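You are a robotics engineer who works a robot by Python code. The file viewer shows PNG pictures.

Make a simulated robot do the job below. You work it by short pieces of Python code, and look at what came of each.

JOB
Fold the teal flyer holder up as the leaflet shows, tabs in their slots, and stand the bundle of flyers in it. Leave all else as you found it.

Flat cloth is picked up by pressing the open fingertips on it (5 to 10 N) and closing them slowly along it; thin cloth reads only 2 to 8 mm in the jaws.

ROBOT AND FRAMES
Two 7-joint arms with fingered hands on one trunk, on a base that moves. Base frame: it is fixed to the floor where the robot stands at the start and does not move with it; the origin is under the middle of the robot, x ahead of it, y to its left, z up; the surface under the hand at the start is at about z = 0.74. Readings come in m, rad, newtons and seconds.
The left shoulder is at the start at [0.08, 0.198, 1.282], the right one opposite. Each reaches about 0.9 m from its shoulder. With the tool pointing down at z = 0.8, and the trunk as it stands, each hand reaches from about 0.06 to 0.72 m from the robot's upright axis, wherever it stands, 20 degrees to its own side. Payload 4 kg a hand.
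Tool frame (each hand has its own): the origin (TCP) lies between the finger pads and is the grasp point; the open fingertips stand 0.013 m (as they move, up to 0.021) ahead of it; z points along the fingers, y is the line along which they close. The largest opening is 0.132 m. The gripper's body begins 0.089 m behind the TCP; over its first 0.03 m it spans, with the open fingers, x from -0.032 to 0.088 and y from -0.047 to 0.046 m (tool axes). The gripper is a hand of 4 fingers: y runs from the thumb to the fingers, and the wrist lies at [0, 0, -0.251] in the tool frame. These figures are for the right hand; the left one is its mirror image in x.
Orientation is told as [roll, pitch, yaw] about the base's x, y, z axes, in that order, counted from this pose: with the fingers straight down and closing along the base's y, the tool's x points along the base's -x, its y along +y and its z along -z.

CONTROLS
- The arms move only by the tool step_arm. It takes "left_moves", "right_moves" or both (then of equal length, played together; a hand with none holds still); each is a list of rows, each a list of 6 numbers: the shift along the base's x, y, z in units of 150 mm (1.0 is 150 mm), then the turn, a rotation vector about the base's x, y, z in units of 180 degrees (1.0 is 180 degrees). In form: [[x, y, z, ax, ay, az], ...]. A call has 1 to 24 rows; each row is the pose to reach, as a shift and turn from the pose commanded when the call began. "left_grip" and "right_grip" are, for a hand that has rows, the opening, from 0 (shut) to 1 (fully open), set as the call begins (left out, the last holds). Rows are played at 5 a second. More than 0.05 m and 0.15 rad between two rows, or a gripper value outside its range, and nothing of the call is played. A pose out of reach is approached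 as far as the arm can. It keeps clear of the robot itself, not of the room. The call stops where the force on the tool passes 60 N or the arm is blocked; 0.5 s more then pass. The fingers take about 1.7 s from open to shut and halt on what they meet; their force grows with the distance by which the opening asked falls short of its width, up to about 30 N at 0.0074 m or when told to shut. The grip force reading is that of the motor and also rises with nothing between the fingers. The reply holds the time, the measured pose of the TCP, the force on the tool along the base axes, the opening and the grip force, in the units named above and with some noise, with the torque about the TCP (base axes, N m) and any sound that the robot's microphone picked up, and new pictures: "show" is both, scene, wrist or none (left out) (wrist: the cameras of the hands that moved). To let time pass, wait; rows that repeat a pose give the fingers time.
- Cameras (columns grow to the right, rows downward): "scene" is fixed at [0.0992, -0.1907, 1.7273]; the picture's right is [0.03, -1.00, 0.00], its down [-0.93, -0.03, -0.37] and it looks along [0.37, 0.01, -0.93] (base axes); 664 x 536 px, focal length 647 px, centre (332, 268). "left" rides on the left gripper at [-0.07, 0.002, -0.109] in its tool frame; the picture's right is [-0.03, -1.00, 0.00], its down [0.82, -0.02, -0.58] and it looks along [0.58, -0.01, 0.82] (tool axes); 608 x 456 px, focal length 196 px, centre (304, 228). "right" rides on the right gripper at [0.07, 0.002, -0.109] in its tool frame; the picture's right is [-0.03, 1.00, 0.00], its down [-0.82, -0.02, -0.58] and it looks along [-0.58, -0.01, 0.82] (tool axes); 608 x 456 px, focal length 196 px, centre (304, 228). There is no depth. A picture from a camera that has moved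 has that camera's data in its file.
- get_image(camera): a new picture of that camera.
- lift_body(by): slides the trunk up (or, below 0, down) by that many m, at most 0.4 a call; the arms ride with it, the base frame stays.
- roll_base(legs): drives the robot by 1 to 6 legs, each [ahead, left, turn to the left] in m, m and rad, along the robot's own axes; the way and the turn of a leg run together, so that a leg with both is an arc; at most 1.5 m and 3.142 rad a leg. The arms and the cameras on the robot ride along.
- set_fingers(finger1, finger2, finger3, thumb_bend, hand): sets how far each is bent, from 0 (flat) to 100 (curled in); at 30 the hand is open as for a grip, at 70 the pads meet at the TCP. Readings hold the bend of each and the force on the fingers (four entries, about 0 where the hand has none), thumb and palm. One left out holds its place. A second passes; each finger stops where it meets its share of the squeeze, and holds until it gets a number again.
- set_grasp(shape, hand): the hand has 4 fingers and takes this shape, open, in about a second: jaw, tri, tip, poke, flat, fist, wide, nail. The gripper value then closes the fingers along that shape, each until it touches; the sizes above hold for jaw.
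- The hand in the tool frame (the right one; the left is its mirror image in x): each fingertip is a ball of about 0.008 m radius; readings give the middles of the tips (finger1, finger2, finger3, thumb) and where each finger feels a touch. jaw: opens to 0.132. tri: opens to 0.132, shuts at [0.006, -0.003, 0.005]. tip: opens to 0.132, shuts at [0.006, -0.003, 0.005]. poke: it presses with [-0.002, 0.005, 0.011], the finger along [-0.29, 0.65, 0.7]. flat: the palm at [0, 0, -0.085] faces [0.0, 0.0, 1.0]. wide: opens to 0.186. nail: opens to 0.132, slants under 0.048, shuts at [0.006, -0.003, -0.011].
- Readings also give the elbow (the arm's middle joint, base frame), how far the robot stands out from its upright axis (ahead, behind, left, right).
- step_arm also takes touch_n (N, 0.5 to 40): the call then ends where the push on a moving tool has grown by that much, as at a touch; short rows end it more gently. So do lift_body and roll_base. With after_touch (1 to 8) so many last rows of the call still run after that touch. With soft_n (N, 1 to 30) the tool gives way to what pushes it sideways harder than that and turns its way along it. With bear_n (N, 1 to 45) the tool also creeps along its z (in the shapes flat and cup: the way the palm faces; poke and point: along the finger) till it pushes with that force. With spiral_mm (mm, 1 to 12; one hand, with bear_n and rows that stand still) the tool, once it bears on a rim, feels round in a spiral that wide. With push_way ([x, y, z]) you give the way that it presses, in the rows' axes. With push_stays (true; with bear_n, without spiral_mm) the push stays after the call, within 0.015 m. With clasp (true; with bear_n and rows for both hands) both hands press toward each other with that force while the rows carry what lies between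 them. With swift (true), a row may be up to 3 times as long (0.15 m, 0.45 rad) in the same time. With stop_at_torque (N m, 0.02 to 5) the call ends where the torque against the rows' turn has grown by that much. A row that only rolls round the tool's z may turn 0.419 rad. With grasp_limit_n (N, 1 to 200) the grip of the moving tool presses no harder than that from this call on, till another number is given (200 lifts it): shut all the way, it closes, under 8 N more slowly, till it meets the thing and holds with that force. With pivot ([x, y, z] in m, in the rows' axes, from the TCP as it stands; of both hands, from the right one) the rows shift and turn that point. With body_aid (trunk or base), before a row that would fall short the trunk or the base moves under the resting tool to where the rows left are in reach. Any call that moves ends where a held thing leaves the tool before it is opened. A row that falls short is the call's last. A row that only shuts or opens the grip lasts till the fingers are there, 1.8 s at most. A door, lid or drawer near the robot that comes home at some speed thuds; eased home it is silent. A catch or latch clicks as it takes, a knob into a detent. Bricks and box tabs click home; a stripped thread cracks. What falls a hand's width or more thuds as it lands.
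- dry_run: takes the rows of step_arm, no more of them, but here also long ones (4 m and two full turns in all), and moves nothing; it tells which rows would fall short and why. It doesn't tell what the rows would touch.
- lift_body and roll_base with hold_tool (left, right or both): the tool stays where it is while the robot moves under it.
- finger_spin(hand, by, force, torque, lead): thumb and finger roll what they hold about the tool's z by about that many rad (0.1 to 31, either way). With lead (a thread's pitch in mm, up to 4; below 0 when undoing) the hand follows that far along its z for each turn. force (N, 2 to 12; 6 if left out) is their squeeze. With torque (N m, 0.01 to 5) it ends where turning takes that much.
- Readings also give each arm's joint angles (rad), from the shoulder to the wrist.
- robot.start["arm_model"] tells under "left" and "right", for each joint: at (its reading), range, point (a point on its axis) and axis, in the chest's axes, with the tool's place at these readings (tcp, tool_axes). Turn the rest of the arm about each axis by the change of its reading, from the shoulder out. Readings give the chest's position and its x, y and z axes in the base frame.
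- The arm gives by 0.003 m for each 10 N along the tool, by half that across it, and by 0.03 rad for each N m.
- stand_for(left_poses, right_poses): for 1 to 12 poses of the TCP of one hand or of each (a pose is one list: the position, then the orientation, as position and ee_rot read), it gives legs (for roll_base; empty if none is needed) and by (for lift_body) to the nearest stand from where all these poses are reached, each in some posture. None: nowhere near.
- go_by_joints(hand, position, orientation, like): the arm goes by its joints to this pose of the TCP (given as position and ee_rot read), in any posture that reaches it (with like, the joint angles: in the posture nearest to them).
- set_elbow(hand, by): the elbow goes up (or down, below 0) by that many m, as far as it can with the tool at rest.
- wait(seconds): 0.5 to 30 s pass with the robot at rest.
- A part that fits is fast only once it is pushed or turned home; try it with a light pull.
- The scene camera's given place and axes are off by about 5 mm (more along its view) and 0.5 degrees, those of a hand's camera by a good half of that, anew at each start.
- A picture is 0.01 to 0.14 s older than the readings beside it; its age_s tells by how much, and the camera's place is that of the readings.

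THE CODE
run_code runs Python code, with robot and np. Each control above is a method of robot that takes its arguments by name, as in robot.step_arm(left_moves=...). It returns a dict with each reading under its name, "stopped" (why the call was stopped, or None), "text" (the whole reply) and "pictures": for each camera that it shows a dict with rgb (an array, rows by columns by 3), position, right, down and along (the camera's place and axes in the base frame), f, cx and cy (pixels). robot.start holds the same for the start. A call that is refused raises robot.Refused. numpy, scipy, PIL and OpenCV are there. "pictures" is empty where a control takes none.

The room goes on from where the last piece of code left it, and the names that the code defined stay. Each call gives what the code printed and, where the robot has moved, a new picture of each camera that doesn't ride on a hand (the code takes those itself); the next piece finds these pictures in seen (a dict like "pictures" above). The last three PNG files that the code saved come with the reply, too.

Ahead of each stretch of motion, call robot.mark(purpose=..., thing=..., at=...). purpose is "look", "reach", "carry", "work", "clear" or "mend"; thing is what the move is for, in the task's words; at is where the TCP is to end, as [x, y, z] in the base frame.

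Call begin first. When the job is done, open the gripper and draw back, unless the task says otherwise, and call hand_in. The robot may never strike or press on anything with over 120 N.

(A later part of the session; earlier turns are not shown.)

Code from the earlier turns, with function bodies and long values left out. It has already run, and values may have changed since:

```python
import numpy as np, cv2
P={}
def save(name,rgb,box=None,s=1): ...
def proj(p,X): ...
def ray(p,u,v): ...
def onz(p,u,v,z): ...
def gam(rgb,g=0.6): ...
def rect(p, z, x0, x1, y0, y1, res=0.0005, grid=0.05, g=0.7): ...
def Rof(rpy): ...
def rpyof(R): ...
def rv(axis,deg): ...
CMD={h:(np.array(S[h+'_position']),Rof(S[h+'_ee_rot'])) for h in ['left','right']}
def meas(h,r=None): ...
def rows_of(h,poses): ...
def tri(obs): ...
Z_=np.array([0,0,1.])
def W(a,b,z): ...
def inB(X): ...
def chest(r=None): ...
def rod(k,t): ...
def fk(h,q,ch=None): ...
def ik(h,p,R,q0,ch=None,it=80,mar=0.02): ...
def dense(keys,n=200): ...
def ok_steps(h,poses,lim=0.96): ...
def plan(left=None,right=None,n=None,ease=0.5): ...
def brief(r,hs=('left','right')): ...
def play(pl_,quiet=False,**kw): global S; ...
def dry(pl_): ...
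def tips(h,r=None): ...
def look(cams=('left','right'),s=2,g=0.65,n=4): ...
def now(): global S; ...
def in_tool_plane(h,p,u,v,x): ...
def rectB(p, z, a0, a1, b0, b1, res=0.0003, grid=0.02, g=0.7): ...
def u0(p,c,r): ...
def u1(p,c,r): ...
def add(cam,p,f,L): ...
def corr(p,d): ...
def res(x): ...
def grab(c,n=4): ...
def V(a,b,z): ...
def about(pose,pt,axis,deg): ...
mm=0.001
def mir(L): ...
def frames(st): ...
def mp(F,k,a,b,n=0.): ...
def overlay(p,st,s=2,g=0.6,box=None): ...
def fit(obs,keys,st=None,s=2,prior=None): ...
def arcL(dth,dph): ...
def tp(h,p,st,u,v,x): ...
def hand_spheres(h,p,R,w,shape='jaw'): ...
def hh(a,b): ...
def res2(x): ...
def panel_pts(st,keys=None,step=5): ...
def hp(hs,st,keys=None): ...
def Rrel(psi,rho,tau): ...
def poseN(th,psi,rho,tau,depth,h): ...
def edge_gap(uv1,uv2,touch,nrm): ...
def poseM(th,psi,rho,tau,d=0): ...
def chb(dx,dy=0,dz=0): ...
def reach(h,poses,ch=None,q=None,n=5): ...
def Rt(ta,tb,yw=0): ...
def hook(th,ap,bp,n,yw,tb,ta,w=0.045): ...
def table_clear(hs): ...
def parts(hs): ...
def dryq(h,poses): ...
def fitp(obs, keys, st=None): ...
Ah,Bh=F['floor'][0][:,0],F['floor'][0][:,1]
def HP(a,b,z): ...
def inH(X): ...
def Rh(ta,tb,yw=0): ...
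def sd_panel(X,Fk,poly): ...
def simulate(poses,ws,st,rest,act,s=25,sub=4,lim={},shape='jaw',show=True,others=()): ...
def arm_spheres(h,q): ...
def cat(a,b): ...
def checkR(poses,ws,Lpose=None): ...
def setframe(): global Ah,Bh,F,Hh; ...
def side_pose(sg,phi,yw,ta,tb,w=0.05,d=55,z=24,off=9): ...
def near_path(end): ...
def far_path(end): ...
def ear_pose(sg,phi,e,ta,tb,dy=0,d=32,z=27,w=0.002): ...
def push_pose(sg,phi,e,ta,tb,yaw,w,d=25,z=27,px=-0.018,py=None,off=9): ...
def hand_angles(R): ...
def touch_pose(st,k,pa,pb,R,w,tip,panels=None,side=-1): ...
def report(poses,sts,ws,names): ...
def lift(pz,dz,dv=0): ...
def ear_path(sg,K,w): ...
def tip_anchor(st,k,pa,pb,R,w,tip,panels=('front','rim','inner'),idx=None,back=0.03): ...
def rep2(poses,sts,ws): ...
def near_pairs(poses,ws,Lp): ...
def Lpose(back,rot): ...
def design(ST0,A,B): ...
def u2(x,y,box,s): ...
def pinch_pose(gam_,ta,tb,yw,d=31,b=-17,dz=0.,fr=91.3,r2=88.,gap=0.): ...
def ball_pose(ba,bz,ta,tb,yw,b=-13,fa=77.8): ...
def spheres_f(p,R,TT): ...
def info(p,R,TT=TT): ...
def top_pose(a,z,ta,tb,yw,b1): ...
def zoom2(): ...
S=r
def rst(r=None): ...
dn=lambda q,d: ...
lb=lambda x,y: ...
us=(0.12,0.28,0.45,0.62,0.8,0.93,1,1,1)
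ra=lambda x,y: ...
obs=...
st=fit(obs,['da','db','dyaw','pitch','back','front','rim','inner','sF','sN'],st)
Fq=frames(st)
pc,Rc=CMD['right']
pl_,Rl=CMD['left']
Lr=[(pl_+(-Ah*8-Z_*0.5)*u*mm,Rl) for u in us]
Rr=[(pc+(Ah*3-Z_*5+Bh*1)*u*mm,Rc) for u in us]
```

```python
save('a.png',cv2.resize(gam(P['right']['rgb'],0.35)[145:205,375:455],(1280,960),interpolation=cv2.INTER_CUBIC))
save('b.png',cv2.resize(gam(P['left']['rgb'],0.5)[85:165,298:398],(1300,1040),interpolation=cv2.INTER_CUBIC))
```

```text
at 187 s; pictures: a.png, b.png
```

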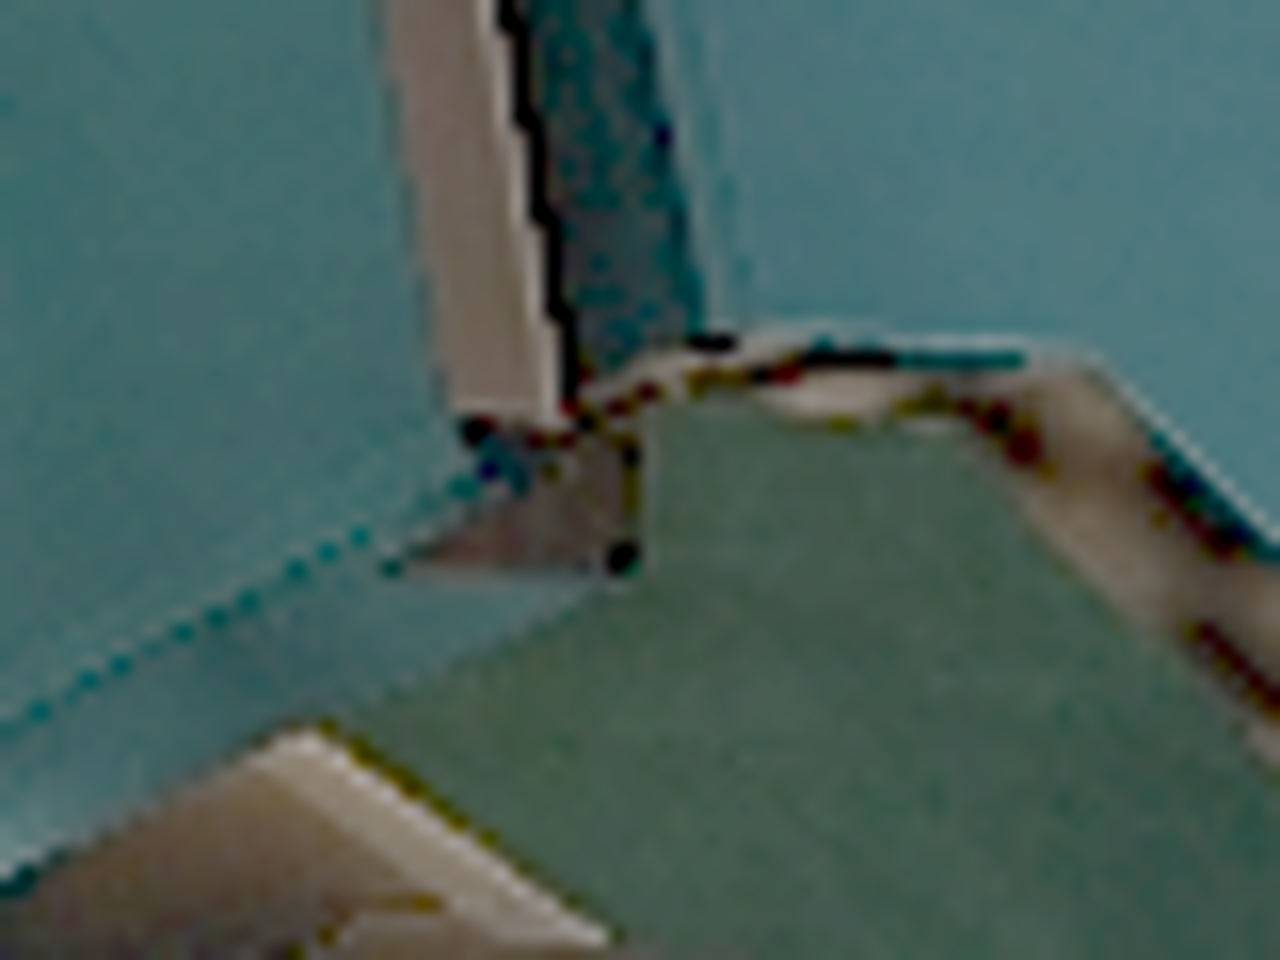

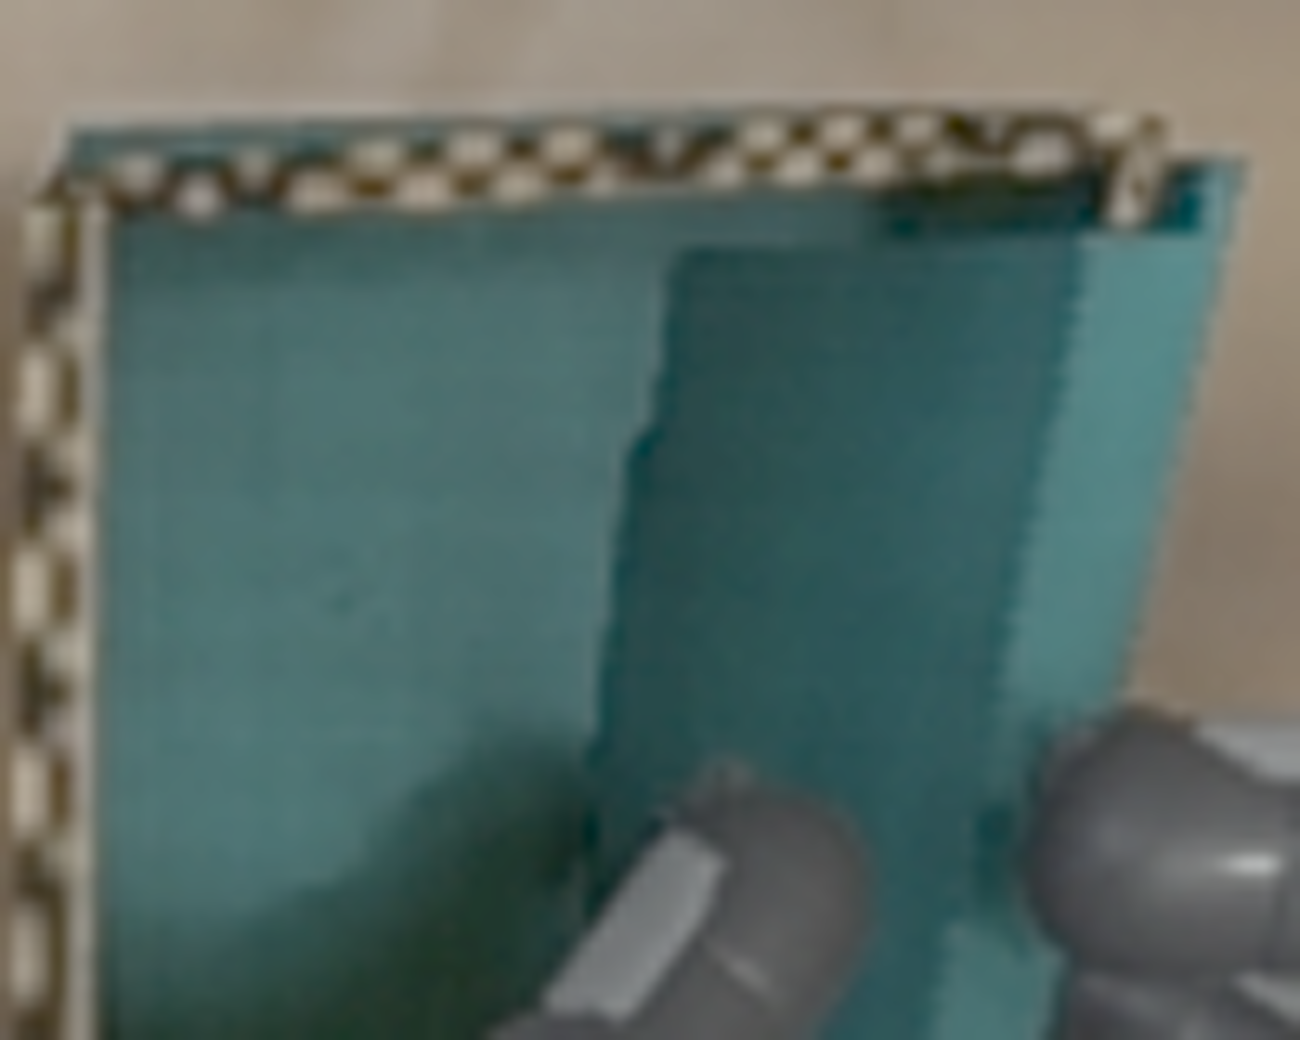

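```python
ra=lambda x,y:((375+x/16)*2,(145+y/16)*2); lb=lambda x,y:((298+x/13)*2,(85+y/13)*2)
obs=[('right','front',117.3,-65.7,*ra(510,425)),('right','front',69.2,-65.7,768,58),('right','sN',-46.5,-122,*ra(1060,390)),('right','sN',-95,-64.2,1146,608),('right','floor',0,-65.7,1023,159),
 ('right','rim',123.8,-61.5,*ra(600,545)),
 ('left','front',117.3,65.7,*lb(1228,163)),('left','inner',123.8,61.5,*lb(1095,238)),('left','inner',170,58.3,*lb(688,250)),('left','inner',173,44,*lb(642,450)),('left','sF',-95,64.2,*lb(72,195)),('left','sF',-46,129.8,*lb(1148,130))]
st=fit(obs,['da','db','dyaw','pitch','back','front','rim','inner','sF','sN'],st)
Fq=frames(st)
for k,a,b in [('front',117.3,0),('inner',123.8,0),('inner',173,0),('inner',170,0),('sF',-46,129.8),('sF',-3.5,129.8),('floor',62,0),('floor',0,0)]: print(k,a,inH(mp(Fq,k,a,b,0.)))
save('a.png',overlay(P['right'],st,5,0.4,(270,20,520,240))); save('b.png',overlay(P['left'],st,10,0.5,(295,80,410,200)))
```

```text
{'da': 55.4, 'db': -177.4, 'dyaw': -1.6, 'pitch': -2.5, 'back': 89.5, 'front': 89.0, 'rim': 88.4, 'inner': 70.7, 'sF': 88.6, 'sN': 87.9} res [ 0.6 -1.1 -0.4  1.3 -0.1 -0.3  1.4  0.6  0.3 -1.3  0.3 -0.1  1.  -2.2  1.8 -1.8  0.1 -1.2 -0.1 -0.4 -0.1 -2.4  0.3  0.1]
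front 117.3 [64.7  0.9 52. ]
inner 123.8 [58.2  1.  52. ]
inner 173 [41.8  1.   5.6]
inner 170 [42.8  1.   8.4]
sF -46 [60.  66.7 50.3]
sF -3.5 [62.3 66.7  7.8]
floor 62 [58.8  1.   3.6]
floor 0 [-3.2  1.1  0.9]
at 187 s; pictures: a.png, b.png
```

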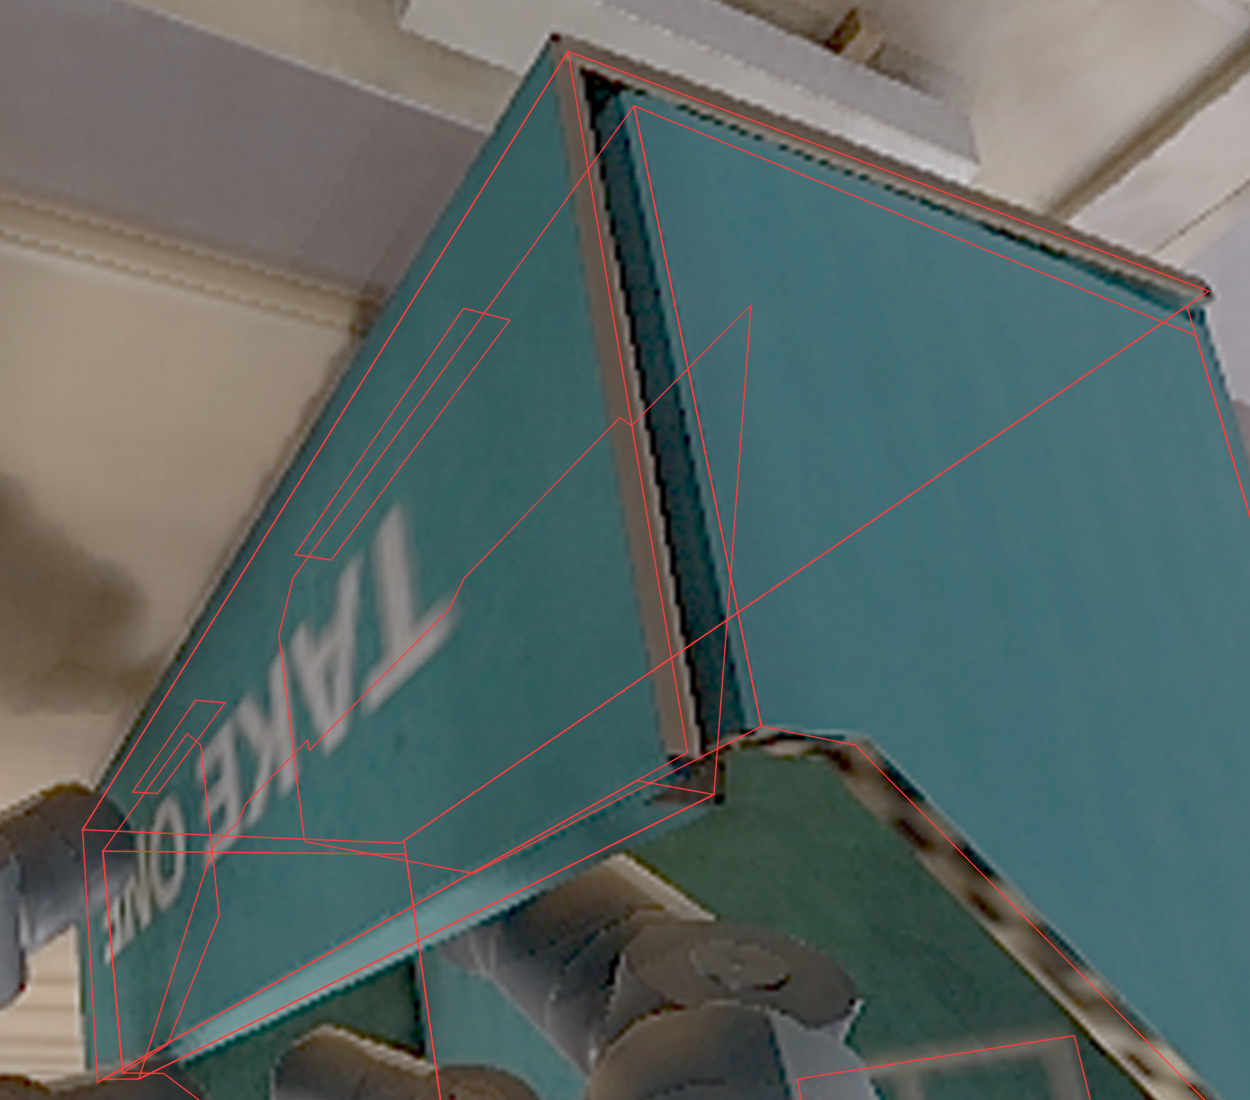

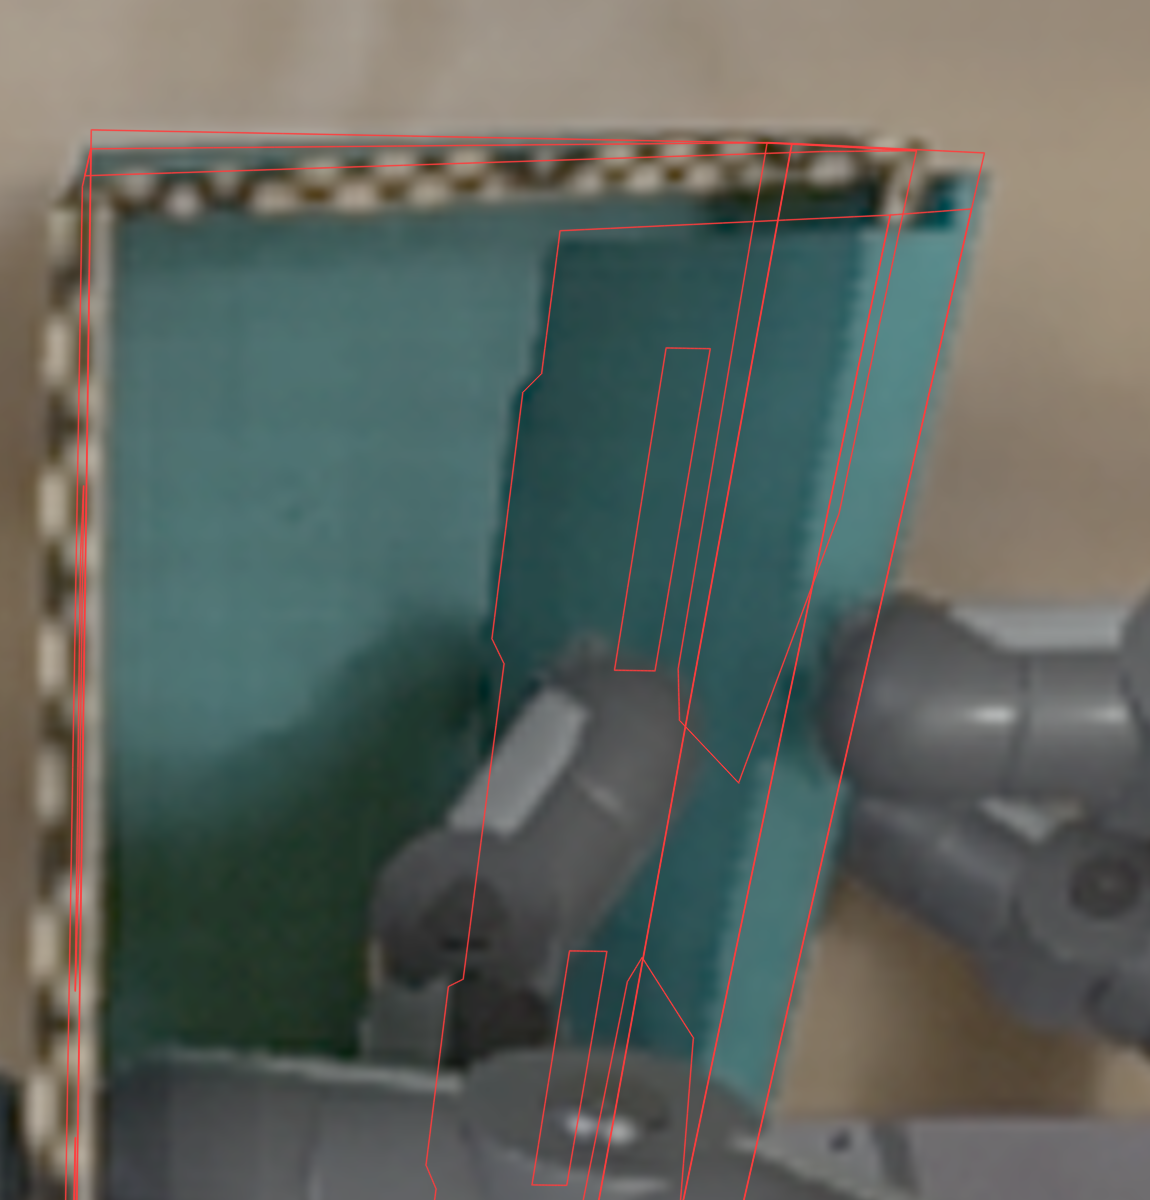

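```python
play({'right':[CMD['right']]*7},quiet=True,right_grip=0); rst(); print(S['right_fingertips'],S['right_shape'],S['right_finger_force']); look(); zoom2()
print('defl R',inH(meas('right')[0])-inH(CMD['right'][0]),'L',inH(meas('left')[0])-inH(CMD['left'][0]))
print(S['text'][:600])
```

```text
R tips [[37.8, -4.3, 27.6], [47.0, 26.7, 50.9], [56.2, 19.0, 60.6], [66.8, 2.1, 29.0]] bend [54.0, 65.0, 81.0, 73.0] ff [29.7, 0.1, 0.0, 0.0, 27.4]
  touch [[42.5, -5.5, 26.2], None, None, [62.1, 1.5, 29.7]]
  F(a,b,z) [-5.3  7.  35.6] ang [19.5 40.2 25.4]
L pinch [-14.8  -2.3 135.3] F [17.5  3.  20.5] tq [0.11, -0.07, -0.35] None stop None
[[0.0174, 0.0351, 0.0045], [-0.0182, 0.0172, 0.0055], [-0.0177, 0.0115, -0.0089], [0.0181, 0.0057, 0.0003]] jaw 29.3
defl R [-7.3  5.6 22.6] L [ 6.5 -1.1  5.1]
time: 191.0
left_position: [0.3179, 0.1169, 0.8629]
left_ee_rot: [-0.041, -0.012, -0.147]
left_contact_force: [-0.6, -15.7, 21.0]
left_mean force: [0.82, -17.7, 20.5]
left_torque: [0.11, -0.07, -0.35]
left_gripper_width: 0.004
left_finger_force: 26.6
left_shape: nail
left_bend: [76.0, 76.0, 76.0, 87.0]
left_finger forces: [16.7, 20.1, 23.0, 0.1, 30.1, 0.0]
left_fingertips: [[-0.0181, 0.0061, -0.0134], [0.0175, 0.0068, -0.0132], [0.0187, -0.0087, -0.0144], [-0.0189, -0.0072, -0.012]]
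left_touch: [[-0.0165, 0.0001, -0.0079], [0.0208, 0.0014, -0.0075], [0.0206, -0.0022, -0.009], [-0.021, -0.0027,
at 191 s; pictures: scene, left.png, right.png, raw.png
```

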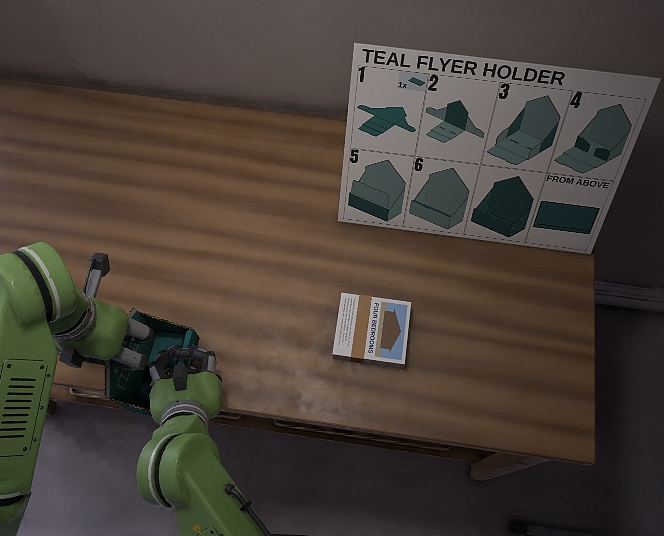

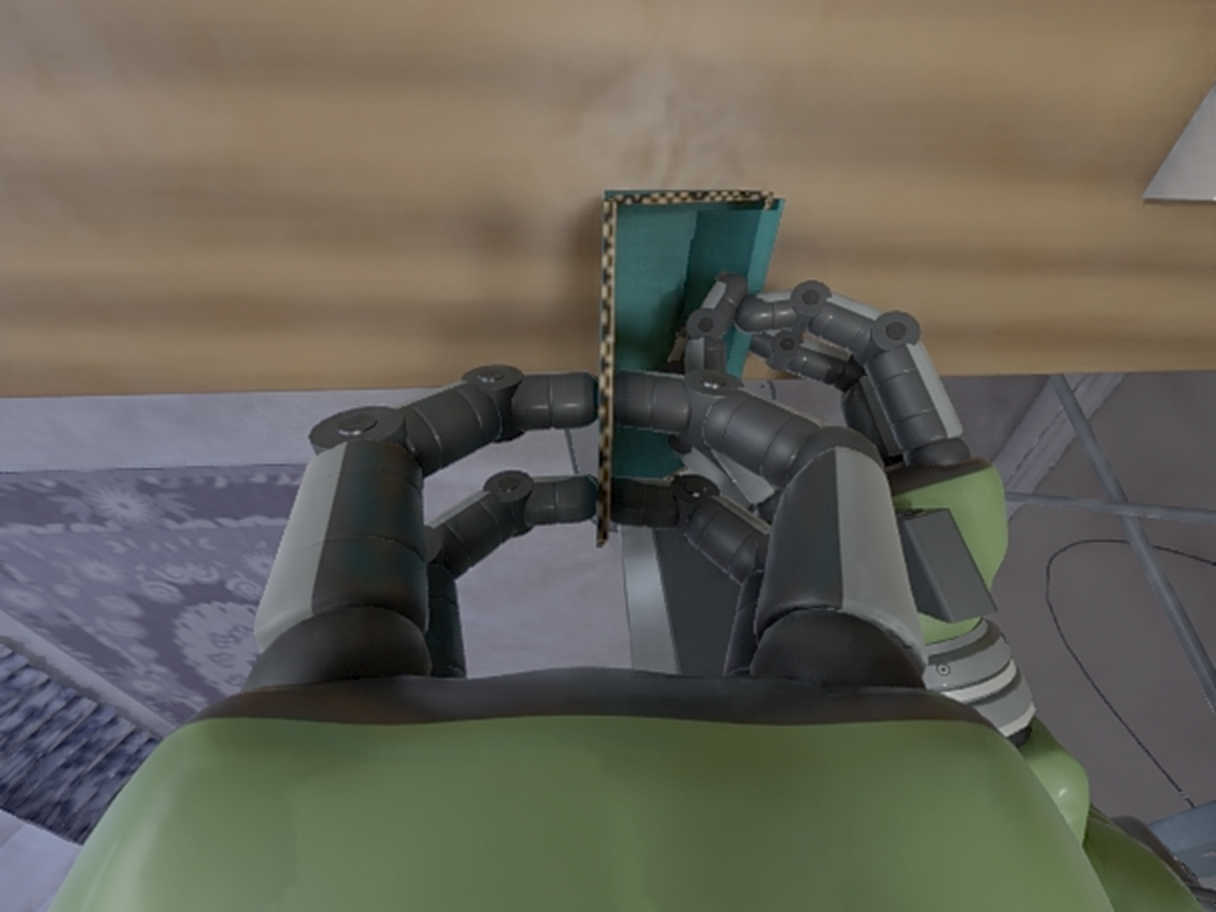

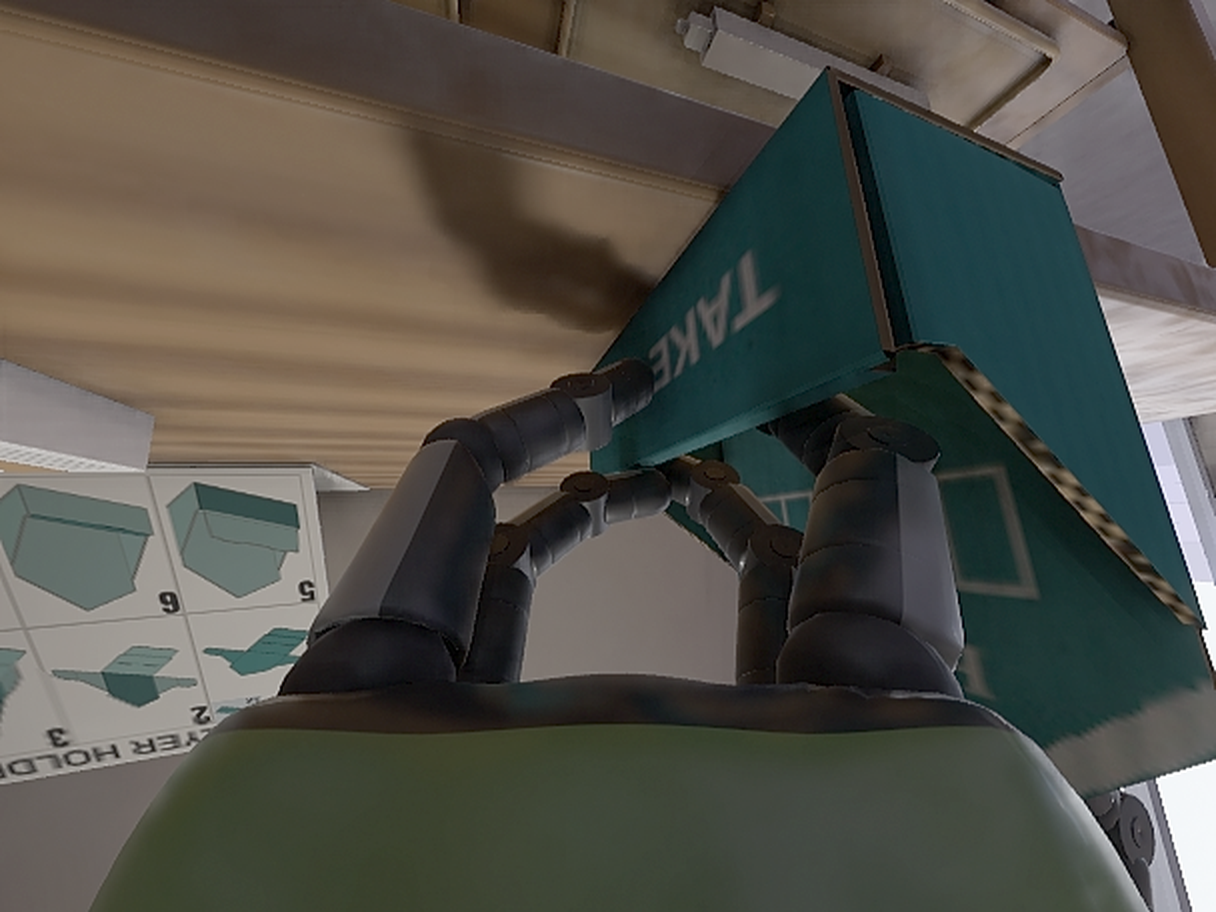

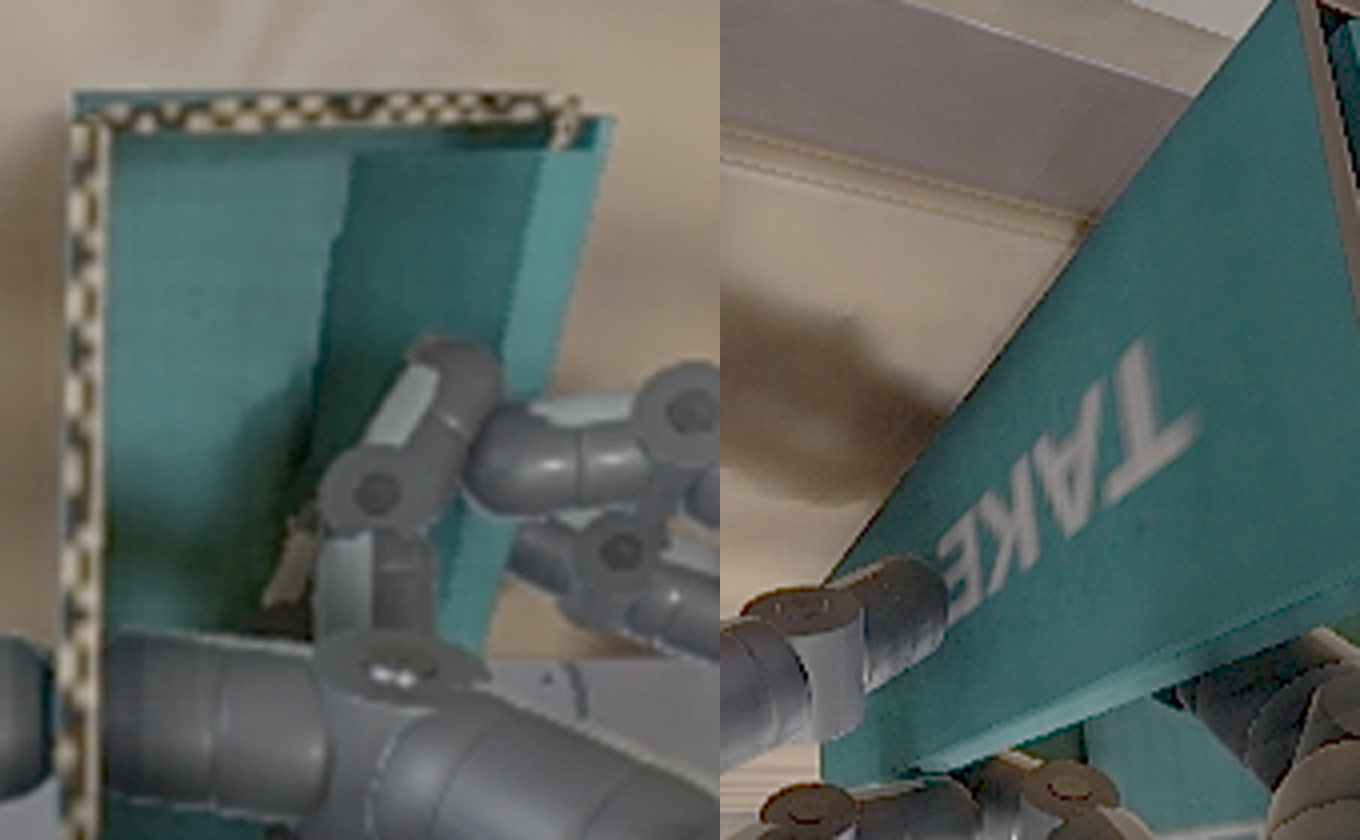

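```python
p,R=meas('right'); T=np.array(S['right_fingertips']); thumb=p+R@T[3]; piv=thumb-Ah*0.008
pc,Rc=CMD['right']; off=pc-p
def rolled(d,up):
    Q=rv(Bh,d); return (piv+Q@(p-piv)+off+Z_*up*mm,Q@Rc)
q=np.array(S['right_joint angles'])
for d in (4,8,12,16,20,25):
    g=rolled(d,3); q,e=ik('right',*g,q); print(d,hand_angles(g[1]),np.round(q,2),round(e*1000,1))
```

```text
4 [21. 39. 25.] [-0.66 -0.3   0.26  1.71  2.53  1.14  1.83] 0.0
8 [25. 39. 25.] [-0.63 -0.32  0.24  1.72  2.61  1.05  1.84] 0.0
12 [29. 39. 25.] [-0.59 -0.34  0.23  1.73  2.71  0.96  1.85] 0.0
16 [33. 39. 25.] [-0.56 -0.35  0.21  1.74  2.81  0.87  1.84] 0.0
20 [37. 39. 25.] [-0.56 -0.16 -0.21  1.96  2.84  0.81  1.89] 7.7
25 [42. 39. 25.] [-0.57 -0.18 -0.21  1.94  2.84  0.71  2.02] 20.2
at 191 s; pictures: none, as the robot has not moved
```

```python
Rr=[rolled(12*u,3*u) for u in (0.12,0.3,0.5,0.7,0.88,1,1,1)]
play({'right':Rr},quiet=True); rst(); print(S['right_fingertips'],S['right_shape'],S['right_finger_force']); look(); 
def zoom2(): save('raw.png',np.hstack([cv2.resize(gam(P['left']['rgb'],0.5)[80:220,290:410],(720,840),interpolation=cv2.INTER_CUBIC),cv2.resize(gam(P['right']['rgb'],0.4)[20:270,290:480],(640,840),interpolation=cv2.INTER_CUBIC)]))
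zoom2()
print('defl R',inH(meas('right')[0])-inH(CMD['right'][0]),'L',inH(meas('left')[0])-inH(CMD['left'][0]))
```

```text
R tips [[38.9, -5.0, 29.1], [48.9, 25.3, 50.8], [58.0, 16.4, 60.9], [67.1, 0.4, 27.5]] bend [54.0, 63.0, 83.0, 74.0] ff [24.7, 41.9, 0.1, 0.1, 32.9]
  touch [[43.2, -6.1, 26.7], [52.1, 22.9, 52.8], None, [63.4, 2.0, 26.4]]
  F(a,b,z) [-12.    5.9  25.2] ang [30.7 40.2 26.3]
L pinch [-14.6  -2.2 135.2] F [18.2 -0.3 21.8] tq [0.1, -0.09, -0.29] None stop None
[[0.0176, 0.0348, 0.0051], [-0.018, 0.02, 0.0065], [-0.0184, 0.0168, -0.0095], [0.0175, 0.0068, -0.0014]] jaw 29.5
defl R [-6.9  4.9 18.2] L [ 6.7 -1.   5. ]
at 193 s; pictures: scene, left.png, right.png, raw.png
```

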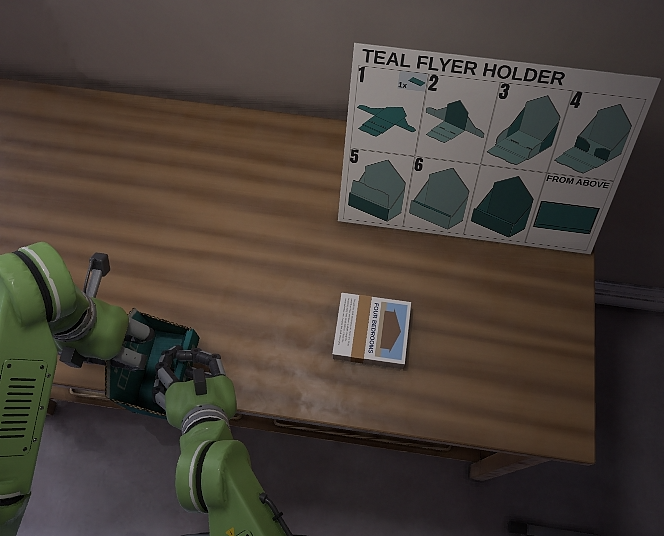

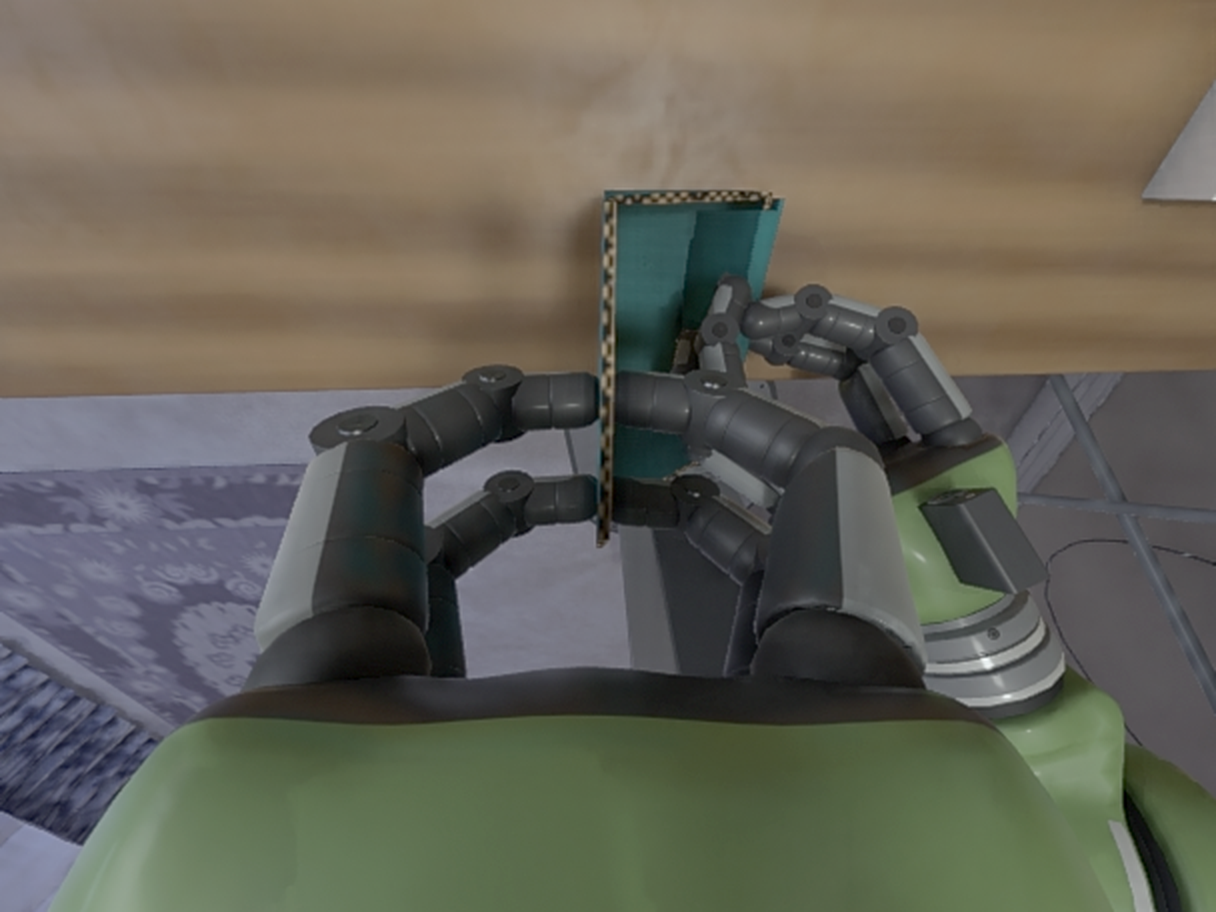

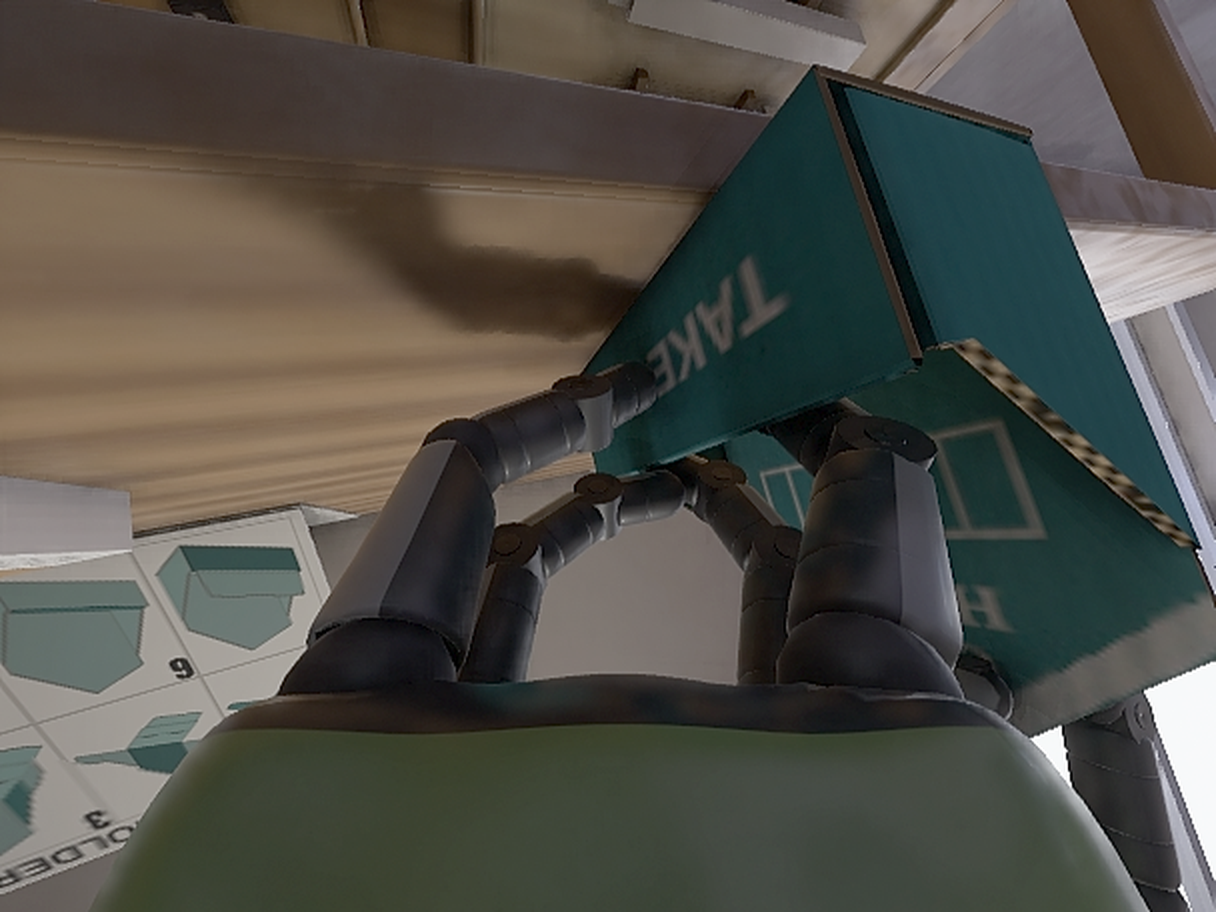

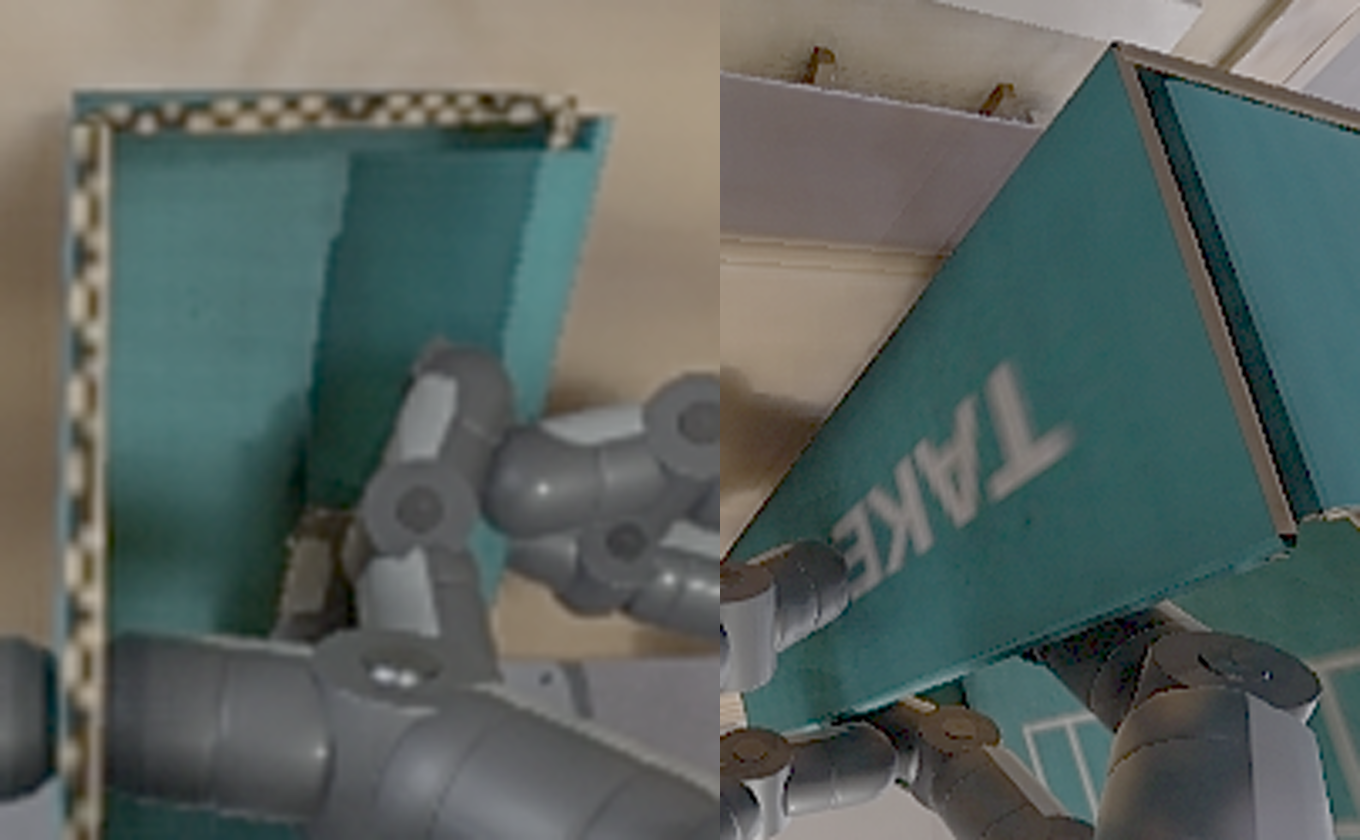

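```python
S=robot.set_fingers(finger2=55,hand='right'); rst(); print(S['right_fingertips'],S['right_shape'],S['right_finger_force']); look(); zoom2()
print('defl R',inH(meas('right')[0])-inH(CMD['right'][0]),'L',inH(meas('left')[0])-inH(CMD['left'][0]))
```

```text
R tips [[38.8, -4.0, 30.2], [39.8, 22.3, 54.8], [54.5, 10.7, 67.0], [67.0, 0.1, 28.5]] bend [53.0, 55.0, 88.0, 75.0] ff [32.0, 0.0, 0.1, 0.0, 23.5]
  touch [[44.3, -4.7, 27.9], None, None, [62.9, 2.1, 30.1]]
  F(a,b,z) [-7.7  7.7 24.3] ang [30.8 39.8 25.1]
L pinch [-15.7  -2.5 134.4] F [13.2 -1.9 22.4] tq [0.03, -0.08, -0.33] None stop None
[[0.0177, 0.0367, 0.0049], [-0.0181, 0.0329, 0.0051], [-0.0178, 0.026, -0.0161], [0.018, 0.0091, -0.0024]] fingers 27.6
defl R [-5.   6.4 18.1] L [ 5.7 -1.3  4.2]
at 194 s; pictures: scene, left.png, right.png, raw.png
```

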